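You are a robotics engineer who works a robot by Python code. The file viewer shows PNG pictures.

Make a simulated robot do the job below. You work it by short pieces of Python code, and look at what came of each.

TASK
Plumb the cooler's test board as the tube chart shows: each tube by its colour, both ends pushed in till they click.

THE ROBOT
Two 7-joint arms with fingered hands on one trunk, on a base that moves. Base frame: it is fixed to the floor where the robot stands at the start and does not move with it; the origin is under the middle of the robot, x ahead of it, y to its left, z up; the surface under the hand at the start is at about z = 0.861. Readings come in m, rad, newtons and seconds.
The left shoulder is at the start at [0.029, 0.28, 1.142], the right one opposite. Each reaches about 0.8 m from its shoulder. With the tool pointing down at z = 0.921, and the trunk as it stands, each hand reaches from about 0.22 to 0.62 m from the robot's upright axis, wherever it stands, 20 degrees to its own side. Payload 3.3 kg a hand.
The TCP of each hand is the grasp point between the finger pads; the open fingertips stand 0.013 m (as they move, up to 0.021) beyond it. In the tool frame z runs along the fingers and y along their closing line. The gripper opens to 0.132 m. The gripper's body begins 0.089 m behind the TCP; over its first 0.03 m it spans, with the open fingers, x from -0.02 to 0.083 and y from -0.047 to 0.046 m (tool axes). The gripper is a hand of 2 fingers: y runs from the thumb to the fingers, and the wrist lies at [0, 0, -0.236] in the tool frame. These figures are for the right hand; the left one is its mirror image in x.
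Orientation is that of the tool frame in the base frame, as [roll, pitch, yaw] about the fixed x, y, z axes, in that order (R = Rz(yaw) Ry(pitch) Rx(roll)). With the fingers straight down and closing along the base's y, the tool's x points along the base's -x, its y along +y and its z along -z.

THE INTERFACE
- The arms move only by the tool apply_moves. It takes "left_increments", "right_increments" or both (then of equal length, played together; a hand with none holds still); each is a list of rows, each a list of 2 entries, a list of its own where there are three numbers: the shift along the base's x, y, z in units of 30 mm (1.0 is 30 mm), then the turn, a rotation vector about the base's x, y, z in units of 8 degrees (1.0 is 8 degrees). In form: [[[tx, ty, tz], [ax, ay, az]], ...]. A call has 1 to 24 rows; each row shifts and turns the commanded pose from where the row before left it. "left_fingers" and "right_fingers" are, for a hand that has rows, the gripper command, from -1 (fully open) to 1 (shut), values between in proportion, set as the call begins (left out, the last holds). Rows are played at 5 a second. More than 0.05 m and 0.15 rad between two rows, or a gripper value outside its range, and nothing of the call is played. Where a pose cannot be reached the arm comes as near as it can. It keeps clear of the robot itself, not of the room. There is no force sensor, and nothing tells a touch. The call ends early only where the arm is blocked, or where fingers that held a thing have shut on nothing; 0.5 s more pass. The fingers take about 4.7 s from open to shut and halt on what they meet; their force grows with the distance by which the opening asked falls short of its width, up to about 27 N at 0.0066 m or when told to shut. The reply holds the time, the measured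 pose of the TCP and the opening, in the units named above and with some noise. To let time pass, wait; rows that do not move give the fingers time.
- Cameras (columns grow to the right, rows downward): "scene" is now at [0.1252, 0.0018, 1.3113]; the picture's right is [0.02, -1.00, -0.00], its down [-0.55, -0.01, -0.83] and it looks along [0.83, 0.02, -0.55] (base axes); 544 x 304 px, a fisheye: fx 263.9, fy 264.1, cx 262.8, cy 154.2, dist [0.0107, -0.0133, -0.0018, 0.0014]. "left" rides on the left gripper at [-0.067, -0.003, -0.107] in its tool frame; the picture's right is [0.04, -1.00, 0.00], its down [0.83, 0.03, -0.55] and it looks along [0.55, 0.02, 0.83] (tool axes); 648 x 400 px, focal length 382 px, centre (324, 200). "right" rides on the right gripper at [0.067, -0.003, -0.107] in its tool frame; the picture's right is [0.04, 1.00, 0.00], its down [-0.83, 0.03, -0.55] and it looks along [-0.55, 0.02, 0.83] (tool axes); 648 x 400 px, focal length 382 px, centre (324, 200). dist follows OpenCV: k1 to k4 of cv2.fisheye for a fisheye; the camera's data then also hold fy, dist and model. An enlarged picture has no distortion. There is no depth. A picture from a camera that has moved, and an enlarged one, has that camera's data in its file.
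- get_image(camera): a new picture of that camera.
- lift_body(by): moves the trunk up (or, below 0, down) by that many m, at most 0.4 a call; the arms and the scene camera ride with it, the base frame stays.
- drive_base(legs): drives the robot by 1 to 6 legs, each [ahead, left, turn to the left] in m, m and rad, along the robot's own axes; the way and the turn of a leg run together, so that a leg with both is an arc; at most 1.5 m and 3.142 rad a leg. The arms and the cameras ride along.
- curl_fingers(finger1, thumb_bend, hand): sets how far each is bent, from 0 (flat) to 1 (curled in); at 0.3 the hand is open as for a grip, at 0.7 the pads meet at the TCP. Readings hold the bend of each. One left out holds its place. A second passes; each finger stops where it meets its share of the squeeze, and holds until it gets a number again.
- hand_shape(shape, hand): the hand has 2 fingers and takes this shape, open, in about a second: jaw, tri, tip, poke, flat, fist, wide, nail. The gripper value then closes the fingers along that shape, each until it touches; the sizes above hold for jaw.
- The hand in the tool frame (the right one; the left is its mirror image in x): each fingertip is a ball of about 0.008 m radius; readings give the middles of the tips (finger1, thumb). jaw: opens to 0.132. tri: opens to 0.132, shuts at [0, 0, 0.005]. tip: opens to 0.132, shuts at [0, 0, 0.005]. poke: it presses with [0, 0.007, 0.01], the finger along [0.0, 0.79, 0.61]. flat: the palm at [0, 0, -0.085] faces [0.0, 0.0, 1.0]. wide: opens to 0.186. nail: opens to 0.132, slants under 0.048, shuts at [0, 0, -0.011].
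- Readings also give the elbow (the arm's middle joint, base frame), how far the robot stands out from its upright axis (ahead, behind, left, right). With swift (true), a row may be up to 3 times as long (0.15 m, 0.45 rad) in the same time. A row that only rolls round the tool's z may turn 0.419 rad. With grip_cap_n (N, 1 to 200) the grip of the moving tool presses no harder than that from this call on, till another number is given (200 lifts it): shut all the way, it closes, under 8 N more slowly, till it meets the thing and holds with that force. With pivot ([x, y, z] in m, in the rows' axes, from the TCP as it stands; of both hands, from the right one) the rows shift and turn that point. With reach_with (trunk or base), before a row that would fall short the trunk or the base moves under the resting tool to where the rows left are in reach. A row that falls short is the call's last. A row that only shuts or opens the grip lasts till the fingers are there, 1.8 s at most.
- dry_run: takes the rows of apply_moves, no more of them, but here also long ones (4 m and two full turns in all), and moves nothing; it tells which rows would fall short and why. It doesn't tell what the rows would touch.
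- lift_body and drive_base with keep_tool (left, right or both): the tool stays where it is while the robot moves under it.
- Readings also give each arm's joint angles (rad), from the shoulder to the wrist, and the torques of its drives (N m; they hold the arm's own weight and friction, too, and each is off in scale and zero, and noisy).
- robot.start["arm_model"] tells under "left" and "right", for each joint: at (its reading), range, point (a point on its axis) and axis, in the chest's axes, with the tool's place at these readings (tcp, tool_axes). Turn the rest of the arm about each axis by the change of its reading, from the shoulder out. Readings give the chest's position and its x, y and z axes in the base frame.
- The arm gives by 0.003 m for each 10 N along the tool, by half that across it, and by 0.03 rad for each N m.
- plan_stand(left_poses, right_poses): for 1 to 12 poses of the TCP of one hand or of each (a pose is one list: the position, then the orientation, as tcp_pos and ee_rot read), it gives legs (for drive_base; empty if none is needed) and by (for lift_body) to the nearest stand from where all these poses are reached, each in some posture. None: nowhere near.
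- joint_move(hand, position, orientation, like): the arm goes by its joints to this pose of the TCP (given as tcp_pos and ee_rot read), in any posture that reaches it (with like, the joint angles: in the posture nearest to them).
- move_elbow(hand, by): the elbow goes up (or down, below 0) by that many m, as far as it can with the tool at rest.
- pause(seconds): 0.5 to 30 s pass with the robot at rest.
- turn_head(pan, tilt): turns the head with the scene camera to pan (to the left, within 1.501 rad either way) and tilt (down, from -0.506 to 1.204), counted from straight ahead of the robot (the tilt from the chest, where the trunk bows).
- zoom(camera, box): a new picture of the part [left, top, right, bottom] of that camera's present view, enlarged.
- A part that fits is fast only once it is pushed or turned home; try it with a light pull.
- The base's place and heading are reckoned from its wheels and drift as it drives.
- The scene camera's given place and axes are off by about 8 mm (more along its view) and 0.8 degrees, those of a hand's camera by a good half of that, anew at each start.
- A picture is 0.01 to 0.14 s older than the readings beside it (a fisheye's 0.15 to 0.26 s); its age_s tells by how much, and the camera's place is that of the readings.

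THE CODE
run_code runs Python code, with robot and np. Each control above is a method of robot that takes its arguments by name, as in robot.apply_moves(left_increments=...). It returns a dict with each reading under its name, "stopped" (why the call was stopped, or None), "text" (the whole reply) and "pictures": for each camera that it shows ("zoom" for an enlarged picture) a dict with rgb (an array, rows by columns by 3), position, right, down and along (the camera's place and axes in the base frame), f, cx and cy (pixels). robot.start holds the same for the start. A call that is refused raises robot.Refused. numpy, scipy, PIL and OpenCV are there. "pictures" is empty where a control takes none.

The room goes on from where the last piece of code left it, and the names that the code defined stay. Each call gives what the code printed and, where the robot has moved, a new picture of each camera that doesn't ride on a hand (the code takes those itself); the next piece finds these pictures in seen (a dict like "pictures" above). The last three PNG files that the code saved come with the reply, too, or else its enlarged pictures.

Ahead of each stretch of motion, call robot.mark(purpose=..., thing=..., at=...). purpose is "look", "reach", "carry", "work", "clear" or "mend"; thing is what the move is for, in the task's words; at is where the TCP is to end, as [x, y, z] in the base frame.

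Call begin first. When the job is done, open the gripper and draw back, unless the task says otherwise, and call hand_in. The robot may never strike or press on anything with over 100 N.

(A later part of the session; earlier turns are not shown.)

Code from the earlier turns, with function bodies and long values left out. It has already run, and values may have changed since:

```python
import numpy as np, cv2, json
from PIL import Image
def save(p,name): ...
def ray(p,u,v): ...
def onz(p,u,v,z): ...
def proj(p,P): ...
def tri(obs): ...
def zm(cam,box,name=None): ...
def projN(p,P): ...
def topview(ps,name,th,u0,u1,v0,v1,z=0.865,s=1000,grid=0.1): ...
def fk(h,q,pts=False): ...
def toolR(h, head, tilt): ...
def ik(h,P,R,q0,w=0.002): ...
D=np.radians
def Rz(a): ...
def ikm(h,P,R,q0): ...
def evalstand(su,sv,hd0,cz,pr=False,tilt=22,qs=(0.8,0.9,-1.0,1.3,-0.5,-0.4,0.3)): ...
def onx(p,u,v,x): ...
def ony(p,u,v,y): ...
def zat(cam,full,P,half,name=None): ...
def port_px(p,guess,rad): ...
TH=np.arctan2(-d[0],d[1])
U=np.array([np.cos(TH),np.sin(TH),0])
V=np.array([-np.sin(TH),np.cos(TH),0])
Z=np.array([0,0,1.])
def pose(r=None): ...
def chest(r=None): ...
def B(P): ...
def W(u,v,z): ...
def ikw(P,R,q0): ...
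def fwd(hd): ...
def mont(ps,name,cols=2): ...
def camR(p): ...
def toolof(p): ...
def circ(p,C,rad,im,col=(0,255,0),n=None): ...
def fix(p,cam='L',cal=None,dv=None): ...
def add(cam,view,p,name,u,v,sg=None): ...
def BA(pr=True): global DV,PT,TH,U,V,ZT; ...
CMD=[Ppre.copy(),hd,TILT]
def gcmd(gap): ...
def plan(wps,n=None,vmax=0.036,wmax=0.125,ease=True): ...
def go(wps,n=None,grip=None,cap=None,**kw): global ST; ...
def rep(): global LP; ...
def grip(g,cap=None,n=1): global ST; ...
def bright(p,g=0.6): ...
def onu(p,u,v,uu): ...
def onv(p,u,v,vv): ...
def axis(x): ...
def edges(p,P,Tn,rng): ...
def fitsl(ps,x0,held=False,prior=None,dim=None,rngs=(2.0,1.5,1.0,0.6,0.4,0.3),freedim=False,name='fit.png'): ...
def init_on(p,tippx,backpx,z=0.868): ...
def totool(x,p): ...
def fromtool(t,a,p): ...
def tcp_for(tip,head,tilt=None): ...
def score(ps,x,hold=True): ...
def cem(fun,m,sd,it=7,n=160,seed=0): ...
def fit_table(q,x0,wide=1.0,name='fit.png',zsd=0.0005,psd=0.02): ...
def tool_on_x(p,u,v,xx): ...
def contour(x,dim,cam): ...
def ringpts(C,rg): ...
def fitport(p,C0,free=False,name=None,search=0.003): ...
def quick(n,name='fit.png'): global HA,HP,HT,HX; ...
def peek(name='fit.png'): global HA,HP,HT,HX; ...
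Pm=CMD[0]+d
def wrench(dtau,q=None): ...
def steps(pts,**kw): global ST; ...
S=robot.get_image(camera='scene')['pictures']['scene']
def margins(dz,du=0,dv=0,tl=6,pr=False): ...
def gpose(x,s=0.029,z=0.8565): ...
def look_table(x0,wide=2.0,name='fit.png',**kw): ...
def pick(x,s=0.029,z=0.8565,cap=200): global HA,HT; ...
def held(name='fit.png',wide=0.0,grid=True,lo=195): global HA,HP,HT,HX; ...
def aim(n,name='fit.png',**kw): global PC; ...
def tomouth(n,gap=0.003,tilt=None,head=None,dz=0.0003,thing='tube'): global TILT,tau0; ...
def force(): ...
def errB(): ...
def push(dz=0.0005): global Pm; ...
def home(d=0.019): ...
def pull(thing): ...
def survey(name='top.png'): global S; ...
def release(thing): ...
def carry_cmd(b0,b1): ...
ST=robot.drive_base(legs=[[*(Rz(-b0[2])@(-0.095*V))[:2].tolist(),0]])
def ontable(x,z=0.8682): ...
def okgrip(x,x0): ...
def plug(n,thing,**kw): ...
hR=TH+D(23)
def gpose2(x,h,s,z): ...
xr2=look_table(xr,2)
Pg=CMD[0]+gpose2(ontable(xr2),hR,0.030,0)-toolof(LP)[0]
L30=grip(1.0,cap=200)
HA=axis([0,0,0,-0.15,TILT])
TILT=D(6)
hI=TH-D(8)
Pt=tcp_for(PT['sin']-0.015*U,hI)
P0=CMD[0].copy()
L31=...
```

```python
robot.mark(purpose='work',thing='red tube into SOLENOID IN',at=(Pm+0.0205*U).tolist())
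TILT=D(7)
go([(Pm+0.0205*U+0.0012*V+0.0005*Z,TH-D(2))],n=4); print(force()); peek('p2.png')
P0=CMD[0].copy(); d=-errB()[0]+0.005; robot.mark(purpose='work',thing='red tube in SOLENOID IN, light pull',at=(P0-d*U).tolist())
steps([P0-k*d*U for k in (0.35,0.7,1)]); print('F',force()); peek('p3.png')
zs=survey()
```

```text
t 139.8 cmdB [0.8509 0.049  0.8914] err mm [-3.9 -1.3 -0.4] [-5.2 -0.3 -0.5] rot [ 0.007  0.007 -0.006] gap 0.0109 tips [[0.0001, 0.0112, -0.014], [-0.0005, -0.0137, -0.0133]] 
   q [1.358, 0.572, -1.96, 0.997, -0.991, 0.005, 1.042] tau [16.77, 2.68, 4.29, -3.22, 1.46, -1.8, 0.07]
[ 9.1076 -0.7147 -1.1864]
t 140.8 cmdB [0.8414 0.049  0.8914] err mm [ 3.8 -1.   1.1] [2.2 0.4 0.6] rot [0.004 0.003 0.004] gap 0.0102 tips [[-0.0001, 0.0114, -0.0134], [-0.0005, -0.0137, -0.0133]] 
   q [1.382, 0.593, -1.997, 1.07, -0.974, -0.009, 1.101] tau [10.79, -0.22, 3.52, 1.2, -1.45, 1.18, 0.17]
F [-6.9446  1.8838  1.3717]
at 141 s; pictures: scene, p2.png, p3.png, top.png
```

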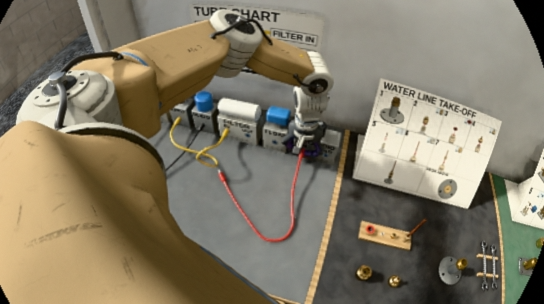

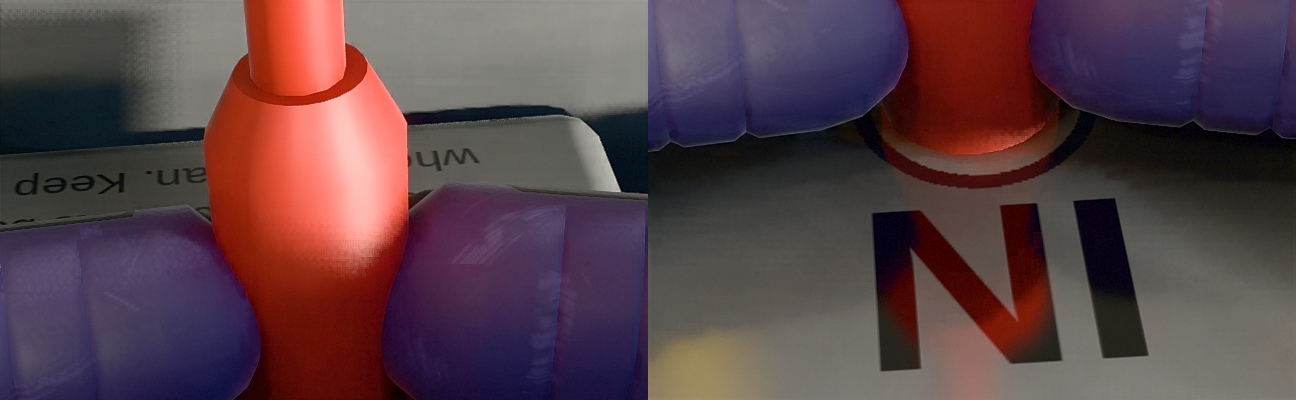

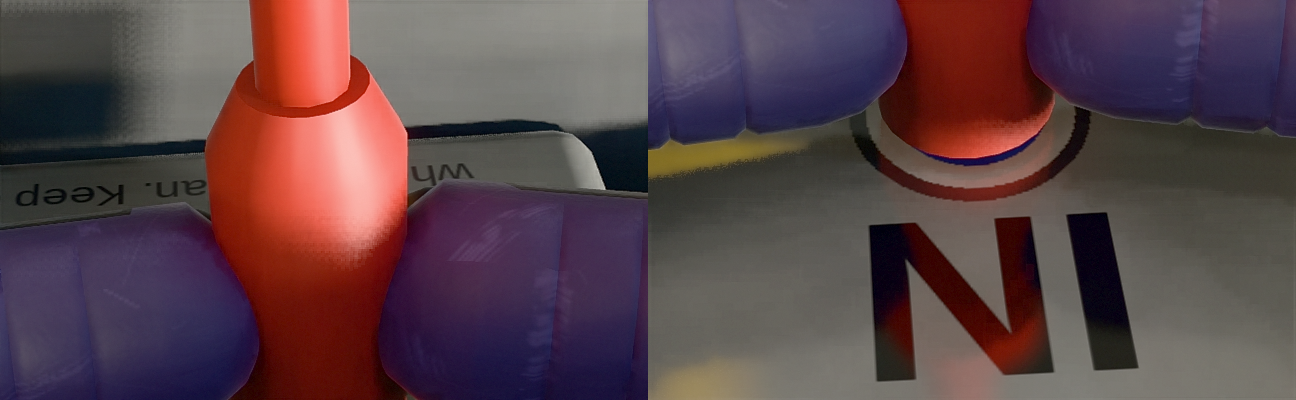

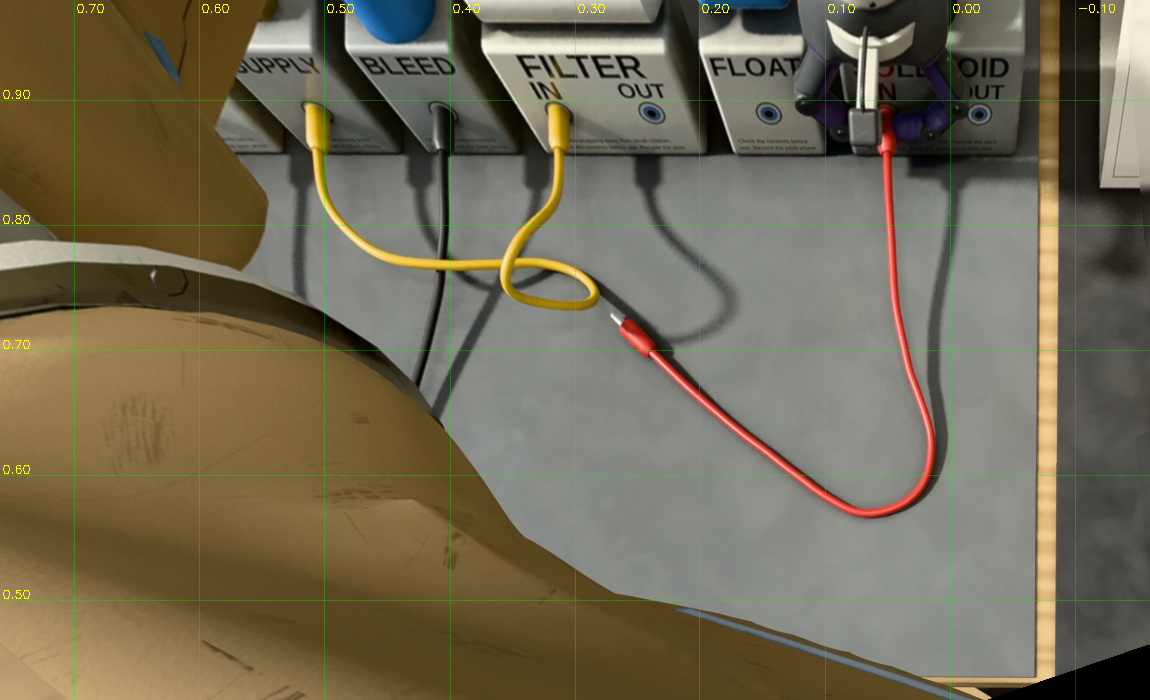

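```python
robot.mark(purpose='mend',thing='red tube into SOLENOID IN',at=(CMD[0]-0.003*Z).tolist())
grip(gcmd(0.024),cap=200); peek('p1.png')
x=held(name=None,grid=True); C=fitport(fix(zat('left',fix(LP),PT['sin'],50)),PT['sin'],search=0.003); print(B(x[:3]-C), totool(np.r_[C,TH,0],LP))
```

```text
None
t 141.9 cmdB [0.8414 0.049  0.8914] err mm [ 0.2 -0.2  0. ] [-1.  -0.8 -0.2] rot [0.006 0.003 0.003] gap 0.0223 tips [[-0.0003, 0.02, -0.0115], [-0.0004, -0.0208, -0.0107]] 
   q [1.381, 0.593, -1.995, 1.073, -0.976, -0.01, 1.105] tau [13.62, 1.17, 4.07, -0.47, -0.07, -0.12, 0.09]
fit tipB [0.8692 0.0507 0.9002] yawB 3.4 pitch 0.7 med 0.80 n 71 
  in tool tip [ 0.0296 -0.0035 -0.0055] yaw 5.3 pitch -6.1 gripped at s=0.0299 y=-0.0007 z=-0.0087
port [0.8636 0.0496 0.8933] med 1.50 dist 0.1378 
[0.0055 0.0011 0.0069] (array([ 0.0234, -0.0021,  0.0006]), array([ 0.9924, -0.0315,  0.119 ]))
at 142 s; pictures: scene, p1.png
```

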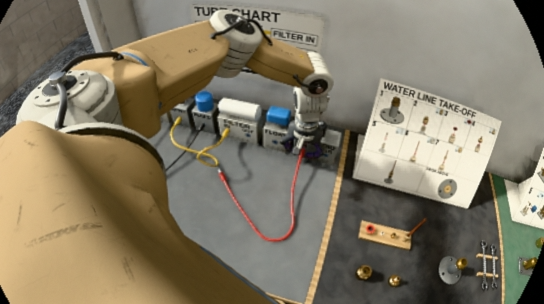

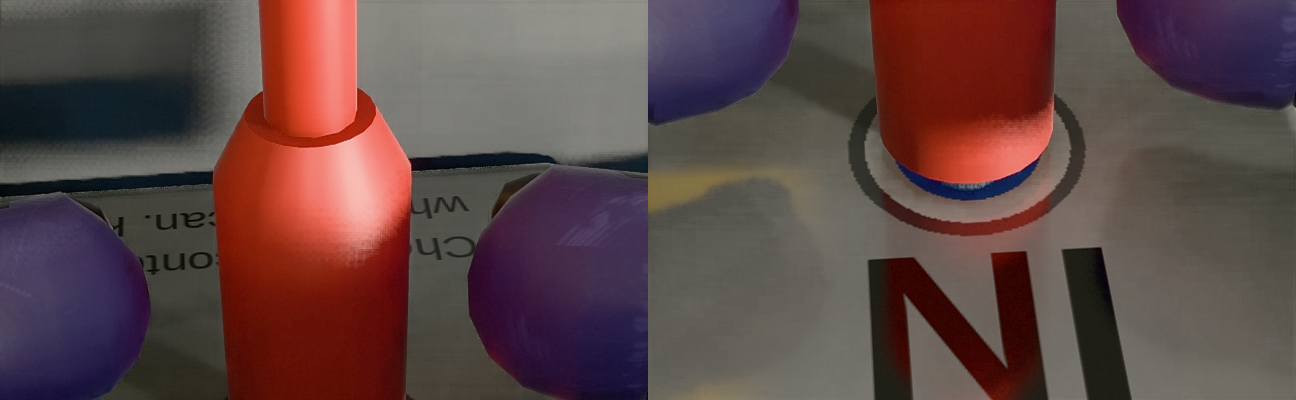

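```python
TILT=D(6)
go([(CMD[0]-0.0028*Z+0.0002*V,TH)],n=3); tau0=np.array(ST['left_joint torques'])
grip(1.0); peek('p1.png'); print(force())
P0=CMD[0].copy(); robot.mark(purpose='work',thing='red tube into SOLENOID IN',at=(P0+0.0095*U).tolist())
steps([P0+k*U for k in (0.003,0.006,0.0095)]); print(force()); peek('p2.png')
```

```text
t 143.0 cmdB [0.8414 0.0492 0.8886] err mm [ 1.2 -0.5  0. ] [ 0.1  0.7 -0.8] rot [0.001 0.    0.005] gap 0.022 tips [[-0.0003, 0.02, -0.0115], [-0.0004, -0.0208, -0.0107]] 
   q [1.367, 0.576, -1.988, 1.025, -0.979, 0.014, 1.115] tau [13.35, 1.27, 3.72, -0.53, 0.0, -0.11, 0.07]
None
t 144.5 cmdB [0.8414 0.0492 0.8886] err mm [ 1.1 -0.8 -1.3] [-1.7 -0.6 -0.8] rot [ 0.003 -0.001  0.003] gap 0.0079 tips [[0.0002, 0.0099, -0.0122], [0.0005, -0.0126, -0.0131]] 
   q [1.365, 0.578, -1.988, 1.028, -0.977, 0.01, 1.117] tau [14.68, 1.24, 4.19, -0.7, -0.07, 0.0, 0.05]
[-0.7879  0.0813  3.7177]
t 145.4 cmdB [0.8509 0.0492 0.8886] err mm [-5.7  0.4 -1.4] [-6.   0.7 -0.8] rot [0.005 0.004 0.002] gap 0.0077 tips [[0.0002, 0.0099, -0.0122], [0.0005, -0.0126, -0.0131]] 
   q [1.358, 0.552, -1.997, 0.958, -0.976, 0.052, 1.084] tau [19.16, 2.99, 4.14, -5.62, 2.03, -2.59, 0.0]
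[12.8406 -0.601   1.6418]
at 145 s; pictures: scene, p1.png, p2.png
```

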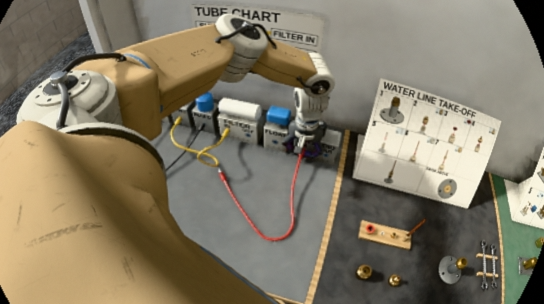

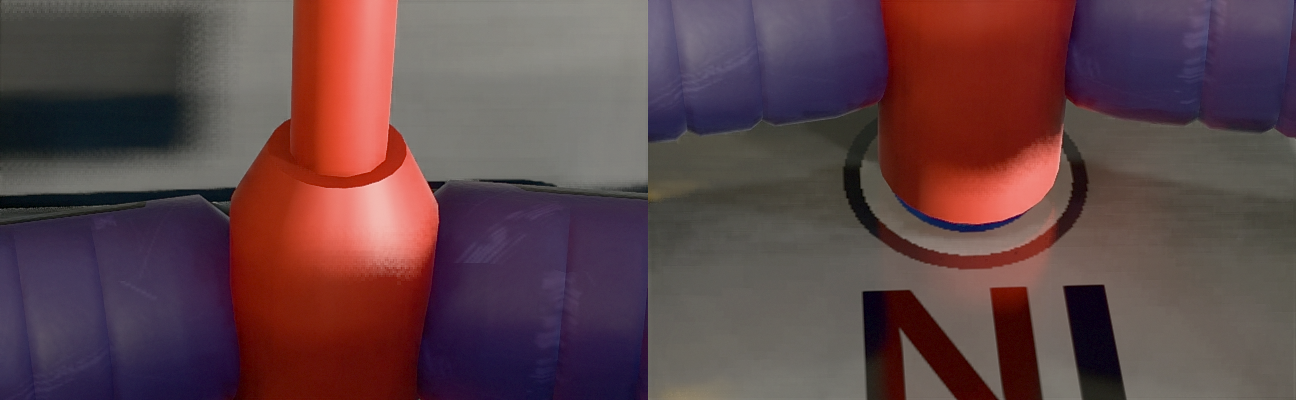

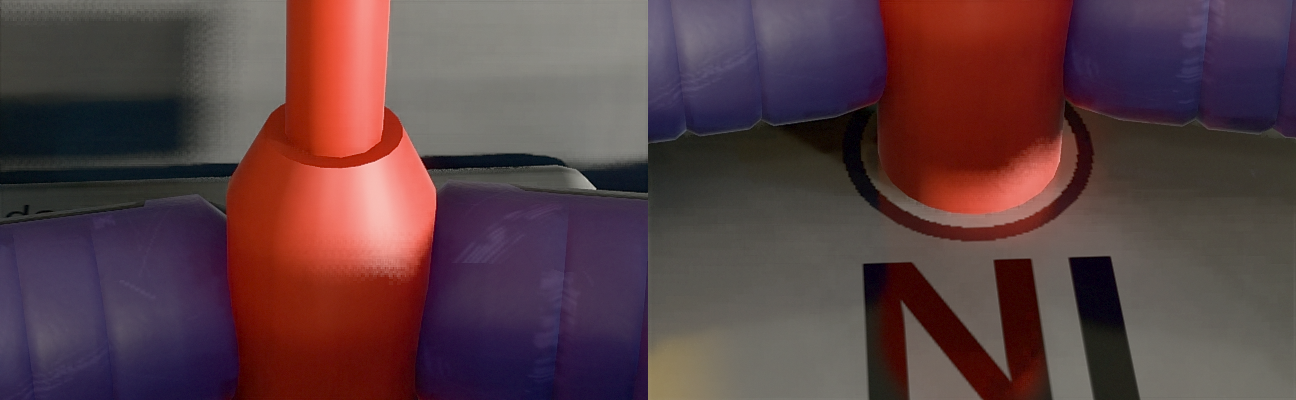

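```python
def pull(thing,ex=0.0045):
    P0=CMD[0].copy(); d=-errB()[0]+ex; robot.mark(purpose='work',thing=thing+', light pull',at=(P0-d*U).tolist())
    steps([P0-k*d*U for k in (0.35,0.7,1)]); print('F',force()); peek('p3.png')
pull('red tube in SOLENOID IN')
g5=fix(zat('scene',fix(S,'S'),W(0.76,0.28,0.875),50,'z.png'),'S')
g6=zat('scene',fix(S,'S'),PT['bleed'],45,'s.png')
```

```text
t 146.3 cmdB [0.8405 0.0492 0.8886] err mm [ 4.5 -0.5 -0.8] [ 2.3 -1.3 -1.1] rot [ 0.002 -0.001  0.005] gap 0.0081 tips [[0.0002, 0.0099, -0.0122], [0.0005, -0.0126, -0.0131]] 
   q [1.363, 0.578, -1.983, 1.023, -0.979, 0.01, 1.112] tau [12.5, 0.26, 4.04, 0.86, -0.93, 0.98, 0.09]
F [-5.8884  0.6338  3.917 ]
at 146 s; pictures: scene, p3.png, z.png, s.png
```

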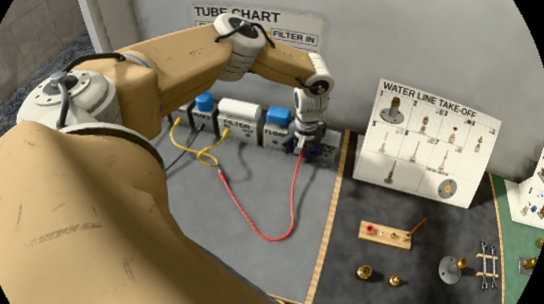

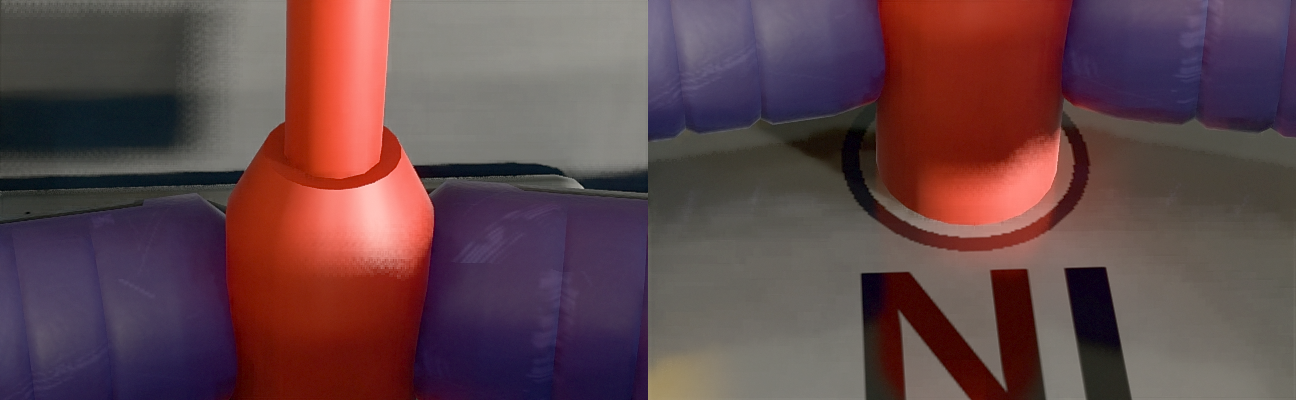

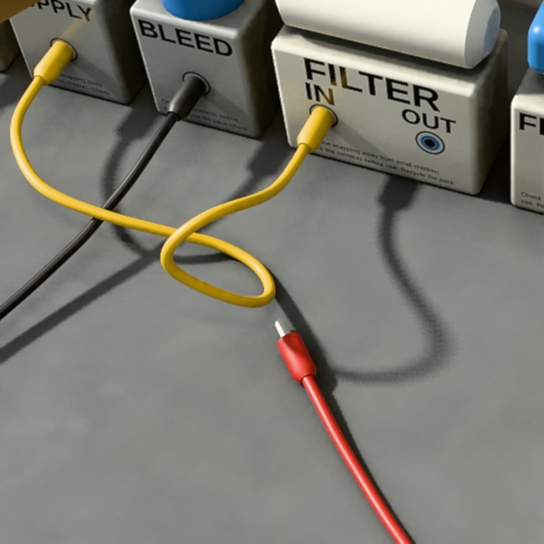

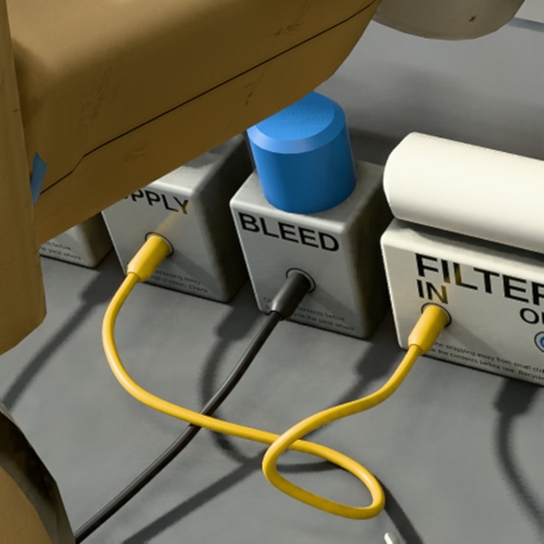

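```python
xl=init_on(g5,(280,324),(308,378)); print(B(xl[:3]),np.degrees(xl[3]-TH))
release('red tube'); peek('p1.png')
TILT=D(4); Pg=gpose(xl,s=0.031,z=0.888)
robot.mark(purpose='reach',thing='red tube, other end',at=Pg.tolist())
L32=go([(CMD[0]-0.02*U+0.035*Z,CMD[1],D(6)),(W(0.735,0.16,0.925),TH+D(30)),(Pg,xl[3])]); save(L32,'l.png'); xl2=look_table(xl,3)
```

```text
[0.7287 0.2687 0.868 ] 46.60179556051846
None
t 148.1 cmdB [0.8405 0.0492 0.8886] err mm [0.8 1.8 1. ] [-0.9  2.6 -0.1] rot [0.002 0.002 0.004] gap 0.0278 tips [[-0.0005, 0.0224, -0.0113], [-0.0001, -0.0227, -0.0116]] 
   q [1.363, 0.586, -1.981, 1.038, -0.981, 0.007, 1.115] tau [13.58, 1.09, 4.0, -0.54, 0.03, -0.04, 0.06]
t 150.8 cmdB [0.7083 0.2464 0.888 ] err mm [-1.8  1.1 -0.3] [-2.4  0.4 -0.2] rot [0.    0.006 0.003] gap 0.0278 tips [[-0.0005, 0.0224, -0.0113], [-0.0001, -0.0227, -0.0116]] 
   q [1.23, 1.307, -1.925, 1.864, -0.953, -0.332, 1.901] tau [6.2, 2.65, 4.26, 1.24, -0.26, 0.04, 0.08]
fit tipB [0.7279 0.2712 0.8672] yawB 45.6 pitch -0.4 med 0.39 n 103
at 151 s; pictures: scene, p1.png, l.png, fit.png
```

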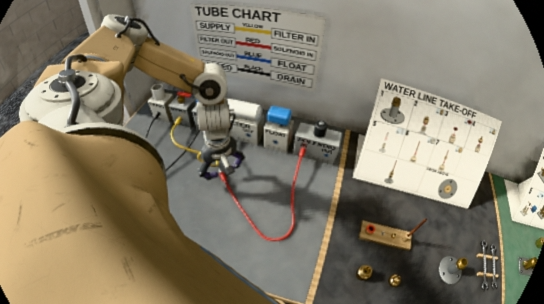

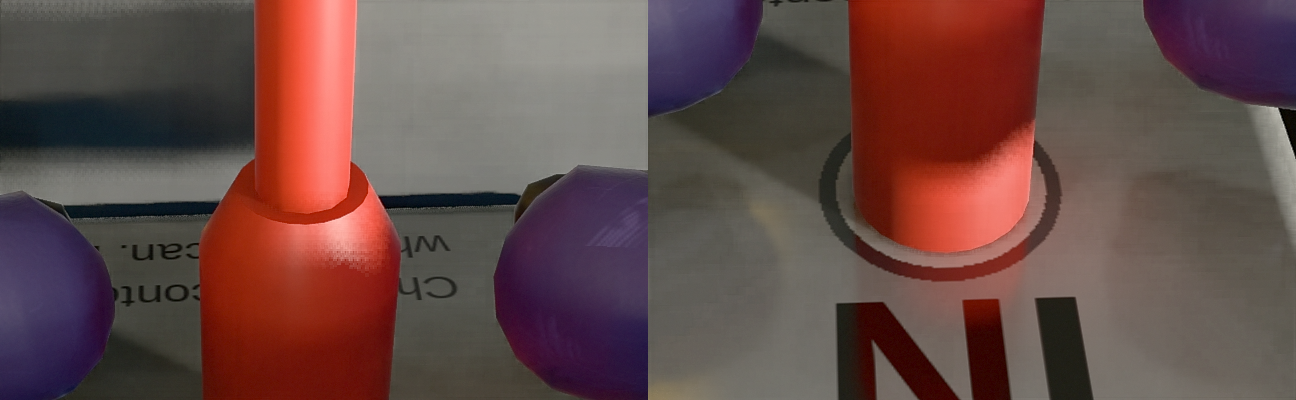

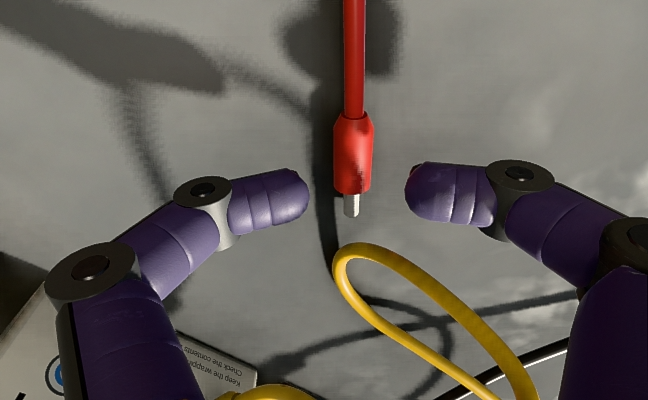

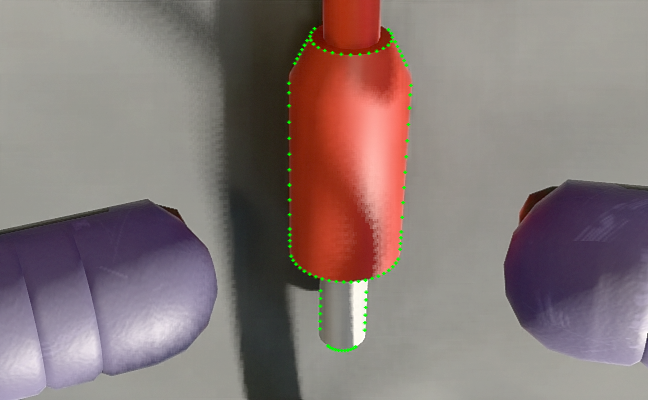

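```python
x=pick(ontable(xl2),s=0.0295)
if okgrip(x,xl2):
    TILT=D(5); hI=TH-D(1)
    Pt=tcp_for(W(0.860,0.228,0.9005)-0.015*U,hI)
    robot.mark(purpose='carry',thing='red tube, other end',at=Pt.tolist())
    P0=CMD[0].copy()
    L33=go([(P0+0.012*Z-0.005*V,CMD[1],D(4)),(W(0.735,0.205,0.888),TH+D(20),D(4)),(W(0.785,0.212,0.89),TH+D(2)),(Pt,hI)]); save(L33,'l.png'); aim('fout')
```

```text
t 152.0 cmdB [0.71   0.2493 0.8565] err mm [ 0.5 -0.6  3.3] [-0.7  0.4  2.3] rot [0.006 0.003 0.004] gap 0.0286 tips [[0.0002, 0.0221, -0.0117], [-0.0001, -0.0227, -0.0116]] 
   q [1.152, 1.25, -1.943, 1.763, -0.85, -0.33, 1.834] tau [4.62, 3.39, 2.95, 0.84, 0.04, 0.38, 0.01]
None
t 153.7 cmdB [0.71   0.2493 0.8565] err mm [0.3 0.9 1.9] [-1.   0.4  1. ] rot [0.004 0.004 0.005] gap 0.011 tips [[0.0002, 0.011, -0.013], [-0.0001, -0.0123, -0.0128]] 
   q [1.148, 1.248, -1.943, 1.758, -0.845, -0.328, 1.831] tau [5.78, 3.3, 3.4, 1.17, -0.02, 0.03, 0.09]
fit tipB [0.7283 0.2723 0.8673] yawB 46.6 pitch -0.1 med 0.48 n 87 
  in tool tip [ 0.0302 -0.002  -0.0077] yaw 0.7 pitch -4.1 gripped at s=0.0303 y=-0.0016 z=-0.0098
t 156.3 cmdB [0.8155 0.2265 0.8902] err mm [1.4 0.3 1.2] [-2.9  0.1 -0.1] rot [0.003 0.001 0.004] gap 0.0088 tips [[-0.0001, 0.0112, -0.012], [0.0001, -0.0117, -0.0131]] 
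   q [1.335, 1.127, -1.97, 1.417, -0.894, -0.087, 0.885] tau [8.84, 2.63, 4.37, -0.51, -0.07, 0.03, 0.01]
fit tipB [0.8423 0.2282 0.8993] yawB 0.7 pitch 1.8 med 0.38 n 87 
  in tool tip [ 0.0303 -0.0019 -0.0067] yaw 1.4 pitch -3.2 gripped at s=0.0304 y=-0.0011 z=-0.0084
port [0.8582 0.2269 0.8994] med 0.40 dist 0.1489 
port-tip mm [15.9 -1.4  0.1]
at 158 s; pictures: scene, l.png, fit.png
```

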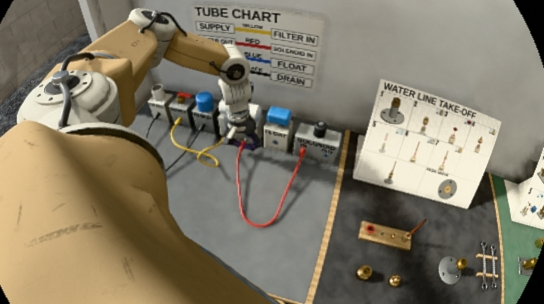

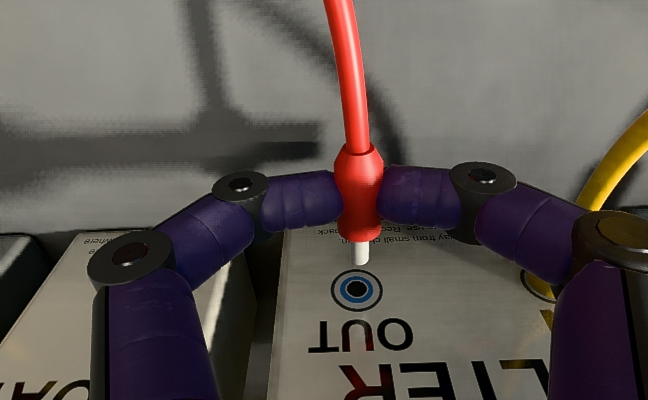

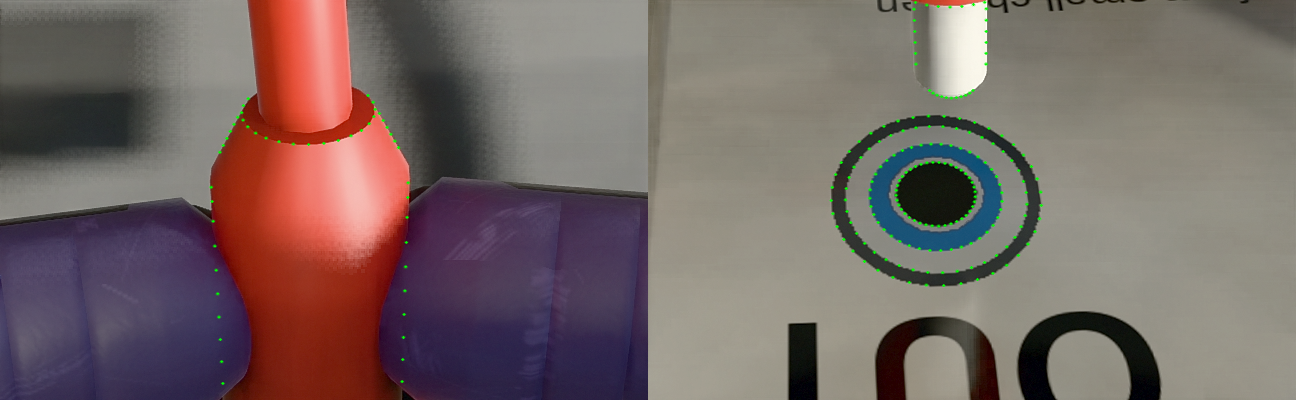

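```python
def home(d=0.0202):
    steps([Pm+k*U for k in (0.008,0.012,0.016,d)]); print('F',force(),'depth by arm',d+errB()[0]+0.0005); peek('p2.png'); return True
plug('fout','red tube into FILTER OUT',tilt=D(4.5),head=TH-D(1.5))
```

```text
t 159.2 cmdB [0.8283 0.2254 0.8905] err mm [0.  0.2 0.6] [-2.   0.6  1.5] rot [-0.     0.005 -0.002] gap 0.0091 tips [[0.0005, 0.0108, -0.013], [0.0001, -0.0117, -0.0131]] 
   q [1.339, 1.091, -1.97, 1.323, -0.904, -0.019, 0.831] tau [9.54, 2.6, 4.21, -0.46, -0.04, -0.07, 0.0]
fit tipB [0.8561 0.227  0.9012] yawB -0.1 pitch 1.3 med 0.27 n 87 
  in tool tip [ 0.0304 -0.0019 -0.007 ] yaw 1.4 pitch -3.0 gripped at s=0.0304 y=-0.0011 z=-0.0086
port [0.8588 0.2261 0.9004] med 0.45 dist 0.1390 
port-tip mm [ 2.7 -0.9 -0.8]
t 162.2 cmdB [0.8349 0.2245 0.89  ] err mm [-0.7  1.3 -0.9] [-1.2  1.9 -0.1] rot [ 0.     0.004 -0.002] gap 0.0092 tips [[0.0005, 0.0108, -0.013], [0.0001, -0.0117, -0.0131]] 
   q [1.333, 1.068, -1.97, 1.274, -0.901, 0.002, 0.813] tau [10.44, 2.55, 4.53, -0.76, 0.2, -0.36, 0.07]
F [1.3043 0.1358 0.8236]
t 163.5 cmdB [0.8511 0.2245 0.89  ] err mm [-4.4  0.8  2.2] [-5.9  2.3  0.7] rot [ 0.002  0.011 -0.003] gap 0.0094 tips [[0.0005, 0.0108, -0.013], [0.0001, -0.0117, -0.0131]] 
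   q [1.332, 1.025, -1.972, 1.173, -0.909, 0.056, 0.775] tau [14.36, 2.73, 6.28, -3.65, 2.72, -2.06, 0.05]
F [12.4979 -0.5236 -1.5048] depth by arm 0.015532802963509668
t 164.3 cmdB [0.8415 0.2245 0.89  ] err mm [ 4.2 -0.6  0.6] [2.9 1.3 0.3] rot [-0.001  0.001  0.002] gap 0.0095 tips [[0.0005, 0.0108, -0.013], [0.0001, -0.0117, -0.0131]] 
   q [1.332, 1.047, -1.963, 1.22, -0.904, 0.023, 0.792] tau [7.75, 1.36, 3.4, 1.53, -0.9, 1.05, 0.08]
F [-5.4277 -1.3279 -0.5526]
at 164 s; pictures: scene, p1.png, p2.png, p3.png
```

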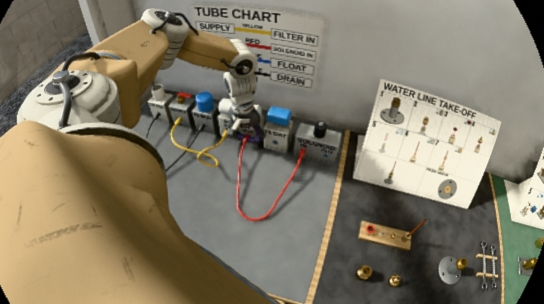

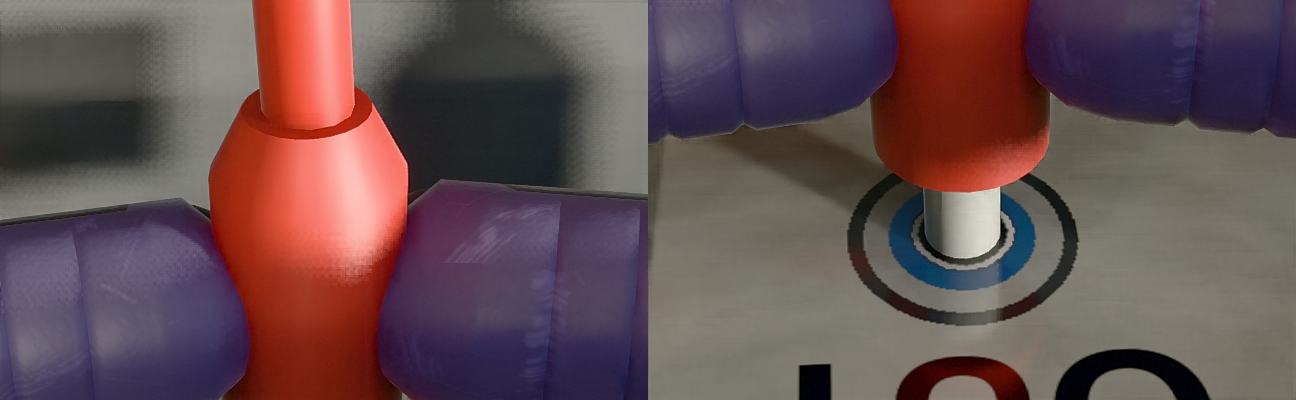

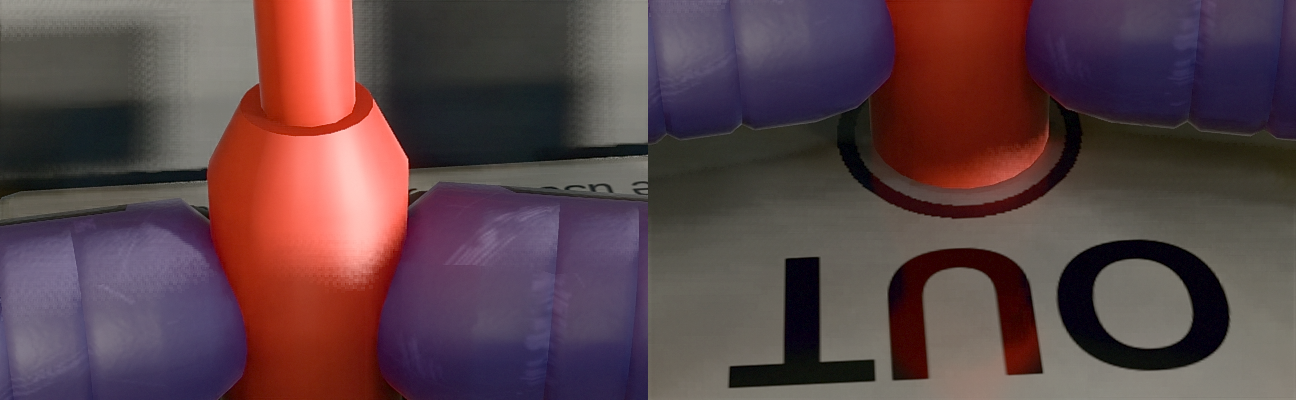

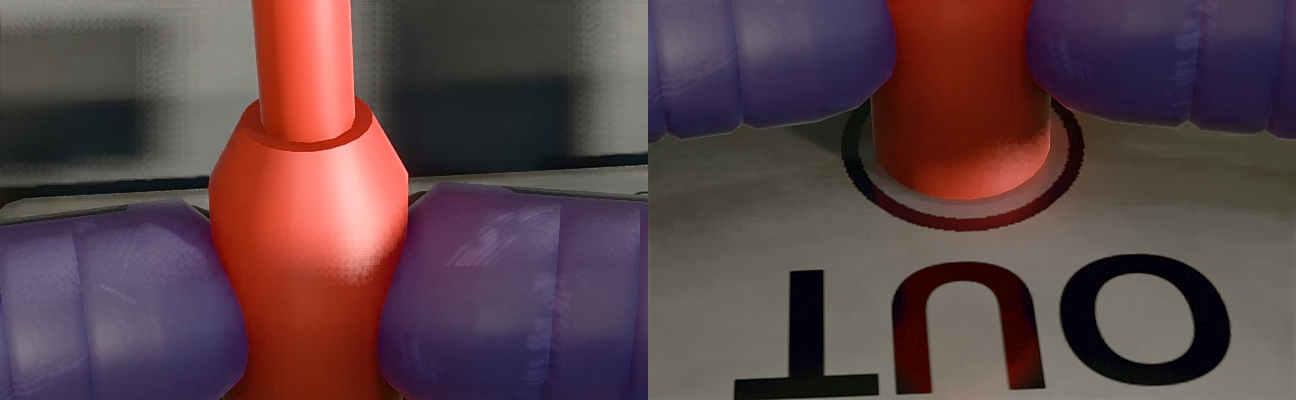

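```python
h0=zm('left',[305,205,413,272])
release('red tube'); peek('p1.png'); h1=zm('left',[305,215,413,282]); save(LP,'l.png'); mont([bright(h0),bright(h1)],'m.png')
```

```text
None
t 165.6 cmdB [0.8415 0.2245 0.89  ] err mm [ 0.5  0.3 -0.5] [-0.2  0.2 -0.5] rot [-0.001  0.006 -0.001] gap 0.0283 tips [[0.0002, 0.0223, -0.0113], [0.0, -0.0221, -0.0106]] 
   q [1.328, 1.049, -1.965, 1.225, -0.904, 0.023, 0.794] tau [9.74, 2.7, 4.12, -0.44, -0.04, -0.01, 0.06]
at 166 s; pictures: scene, p1.png, l.png, m.png
```

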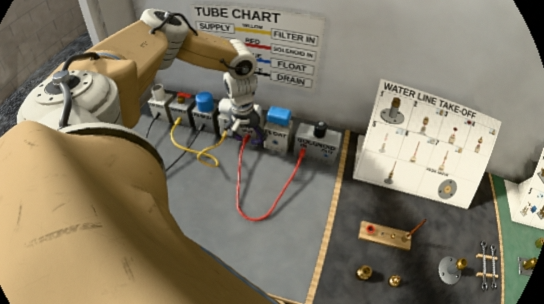

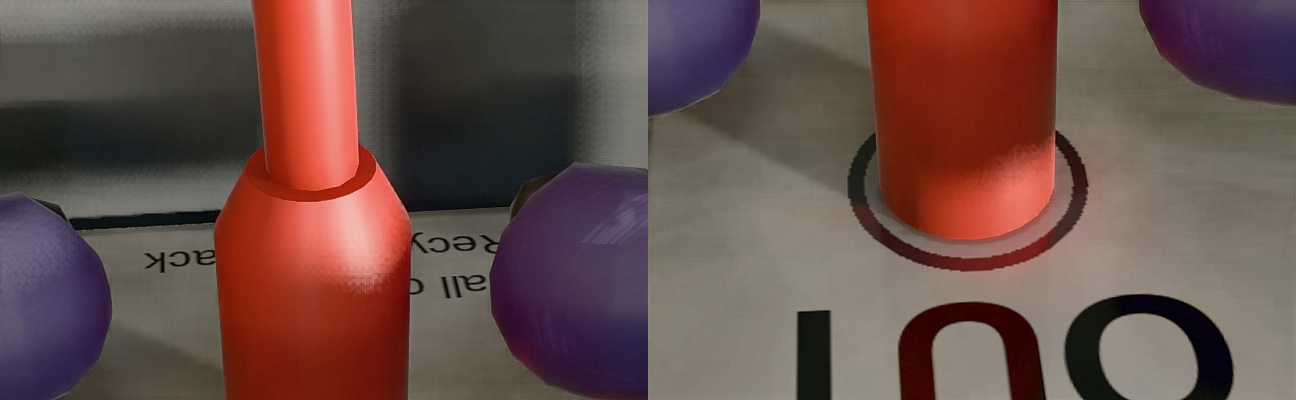

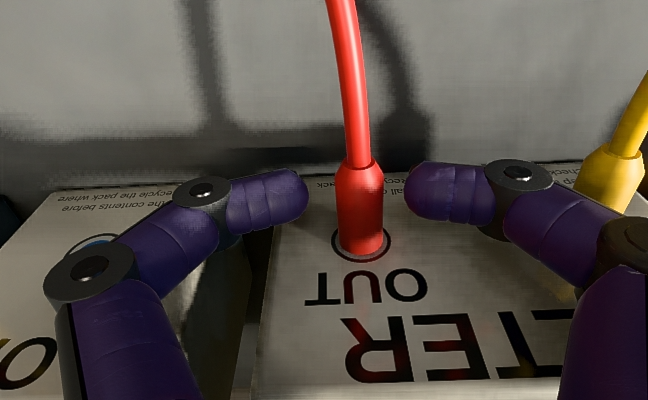

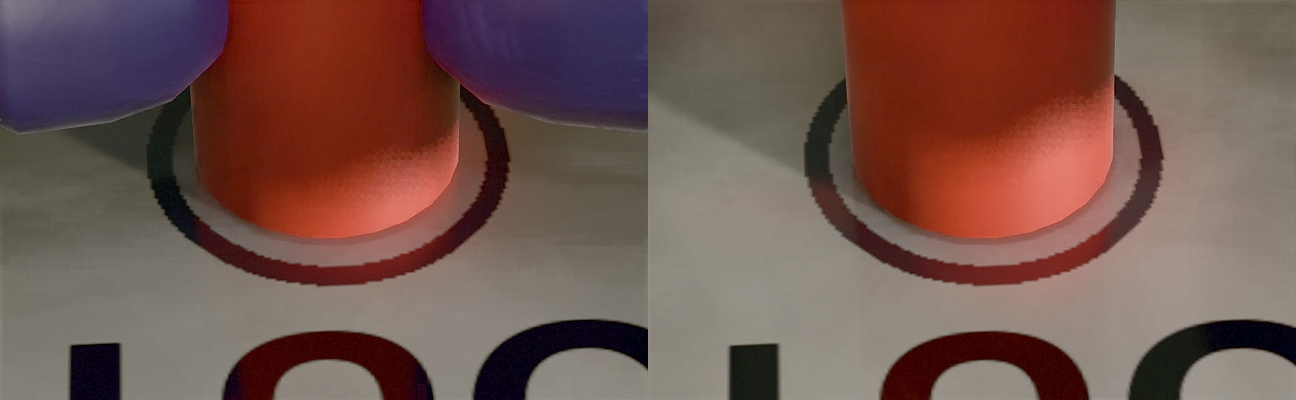

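```python
def prof(im,x0,x1,y0,y1):
    a=im[y0:y1,x0:x1].astype(float).mean(1); g=a[:,1]; d=np.gradient(cv2.GaussianBlur(g[:,None],(0,0),0.8)[:,0])
    from scipy.signal import find_peaks
    k,_=find_peaks(np.abs(d),height=4); return [(round(y0+i+0.5*(abs(d[i-1])-abs(d[i+1]))/(abs(d[i-1])-2*abs(d[i])+abs(d[i+1])),1),round(d[i])) for i in k]
for f,xc in (('p2.png',960),('p3.png',963),('p1.png',968)):
    print(f,prof(np.array(Image.open(f)),xc-12,xc+12,170,285))
_c=contour
def contour_in(x,dim,cam):
    P,T,t=_c(x,dim,cam); m=t>1; return P[m],T[m],t[m]
def seat(ps,C):
    global contour
    contour=contour_in
    try: x=fit_table(ps,np.r_[C+0.0155*U,TH,0],wide=0.7,name='fit.png')
    finally: contour=_c
    return x
x=seat([fix(p) for p in HP],PC)
S=robot.get_image(camera='scene')['pictures']['scene']; ims=[]
for n in ('drain','sup','bleed','fin','sin'):
    p=zat('scene',fix(S,'S'),PT[n],42); c=proj(fix(p,'S'),PT[n]).astype(int)
    ims.append(cv2.resize(bright(p,0.75)[c[1]-30:c[1]+50,c[0]-45:c[0]+35],None,fx=5,fy=5,interpolation=cv2.INTER_CUBIC))
mont(ims,'m.png',3)
```

```text
p2.png [(np.float64(193.2), 4), (np.float64(204.9), -25), (np.float64(217.8), 30), (np.float64(247.9), -36), (np.float64(267.2), 32)]
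p3.png [(np.float64(204.7), 6), (np.float64(217.9), -26), (np.float64(230.9), 30), (np.float64(261.4), -37), (np.float64(280.8), 35)]
p1.png [(np.float64(244.2), 9), (np.float64(257.6), -28), (np.float64(270.6), 32)]
fit tipB [0.8746 0.2262 0.9007] yawB 0.5 pitch 1.6 med 0.31 n 88
at 166 s; pictures: fit.png, m.png
```

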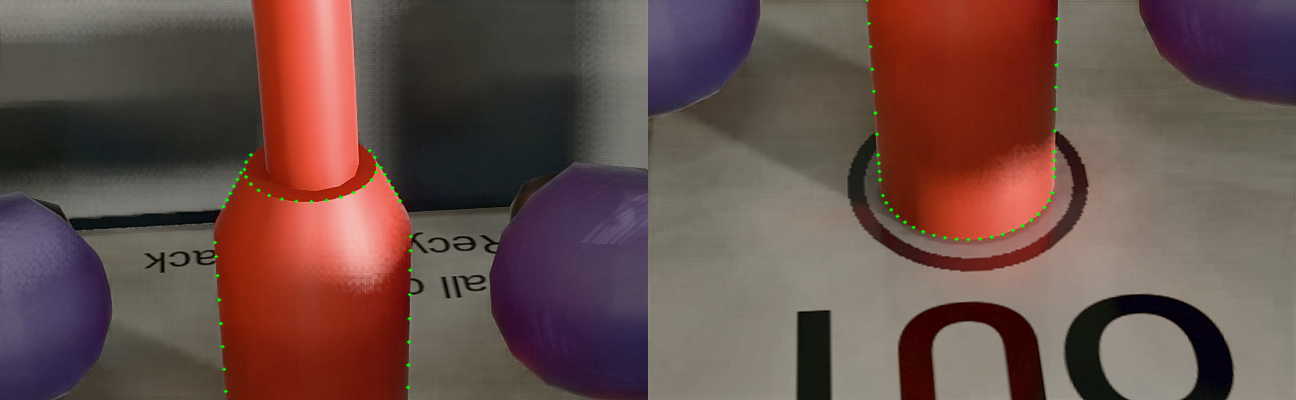

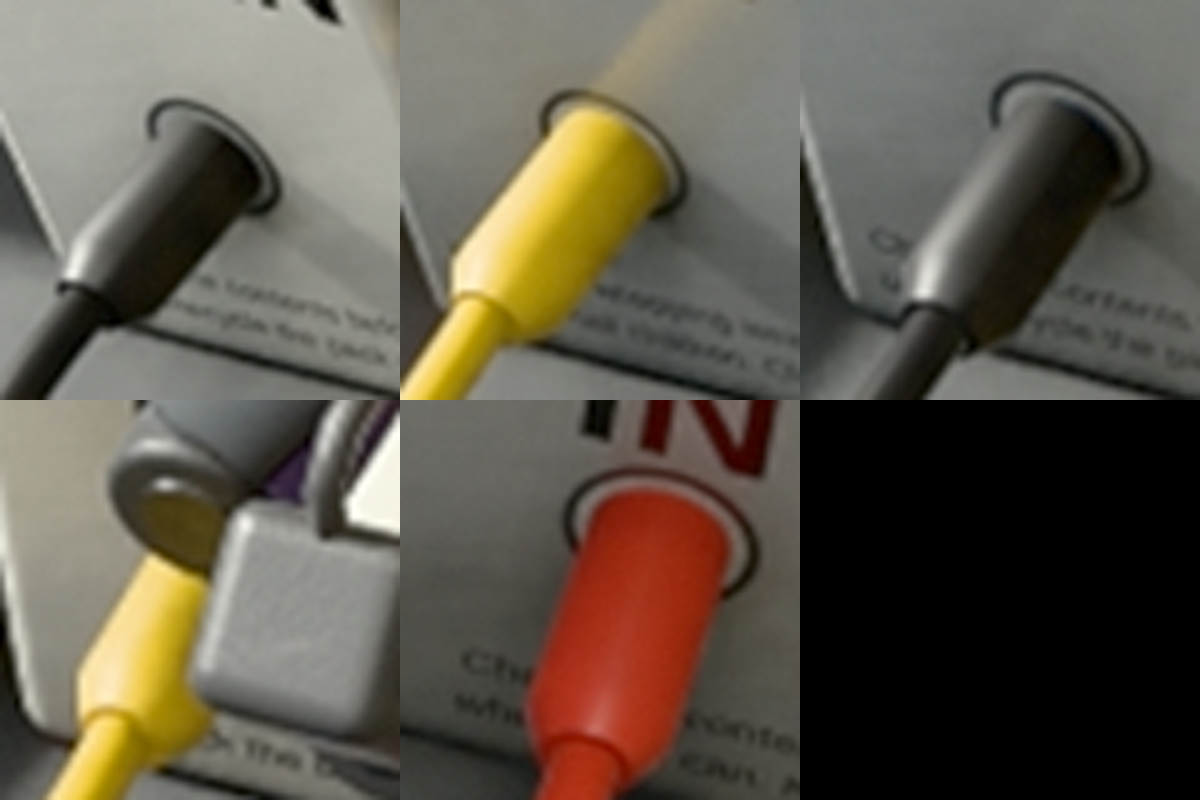

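```python
FO_imgs=[h1,HP[1]]
PT['bleed']=W(0.8617,0.3838,0.9003)
TILT=D(6); Pg=W(0.8445,0.383,0.8888)
robot.mark(purpose='mend',thing='black tube into BLEED',at=Pg.tolist())
L34=go([(CMD[0]+0.035*Z-0.008*U,CMD[1]),(W(0.832,0.30,0.935),TH),(W(0.836,0.381,0.922),TH),(Pg,TH)],n=13); save(L34,'l.png')
peek('p1.png'); x=seat([fix(p) for p in HP],PT['bleed']); print(totool(x,LP)); h2=zm('left',[305,215,413,282]); mont([bright(h1),bright(h2)],'m.png')
```

```text
t 169.3 cmdB [0.8445 0.383  0.8888] err mm [ 0.2 -0.6  0.6] [ 0.  -2.5 -0.6] rot [-0.     0.005  0.001] gap 0.0286 tips [[0.0002, 0.0223, -0.0113], [0.0, -0.0221, -0.0106]] 
   q [1.253, 1.278, -2.037, 1.037, -0.742, 0.23, 0.506] tau [6.38, 4.33, 3.27, -1.51, 0.04, -0.08, 0.05]
fit tipB [0.8763 0.3819 0.9016] yawB -0.7 pitch 2.9 med 0.50 n 87 
(array([ 0.033 , -0.0014, -0.0101]), array([0.9987, 0.0133, 0.0483]))
at 169 s; pictures: scene, p1.png, fit.png, m.png
```

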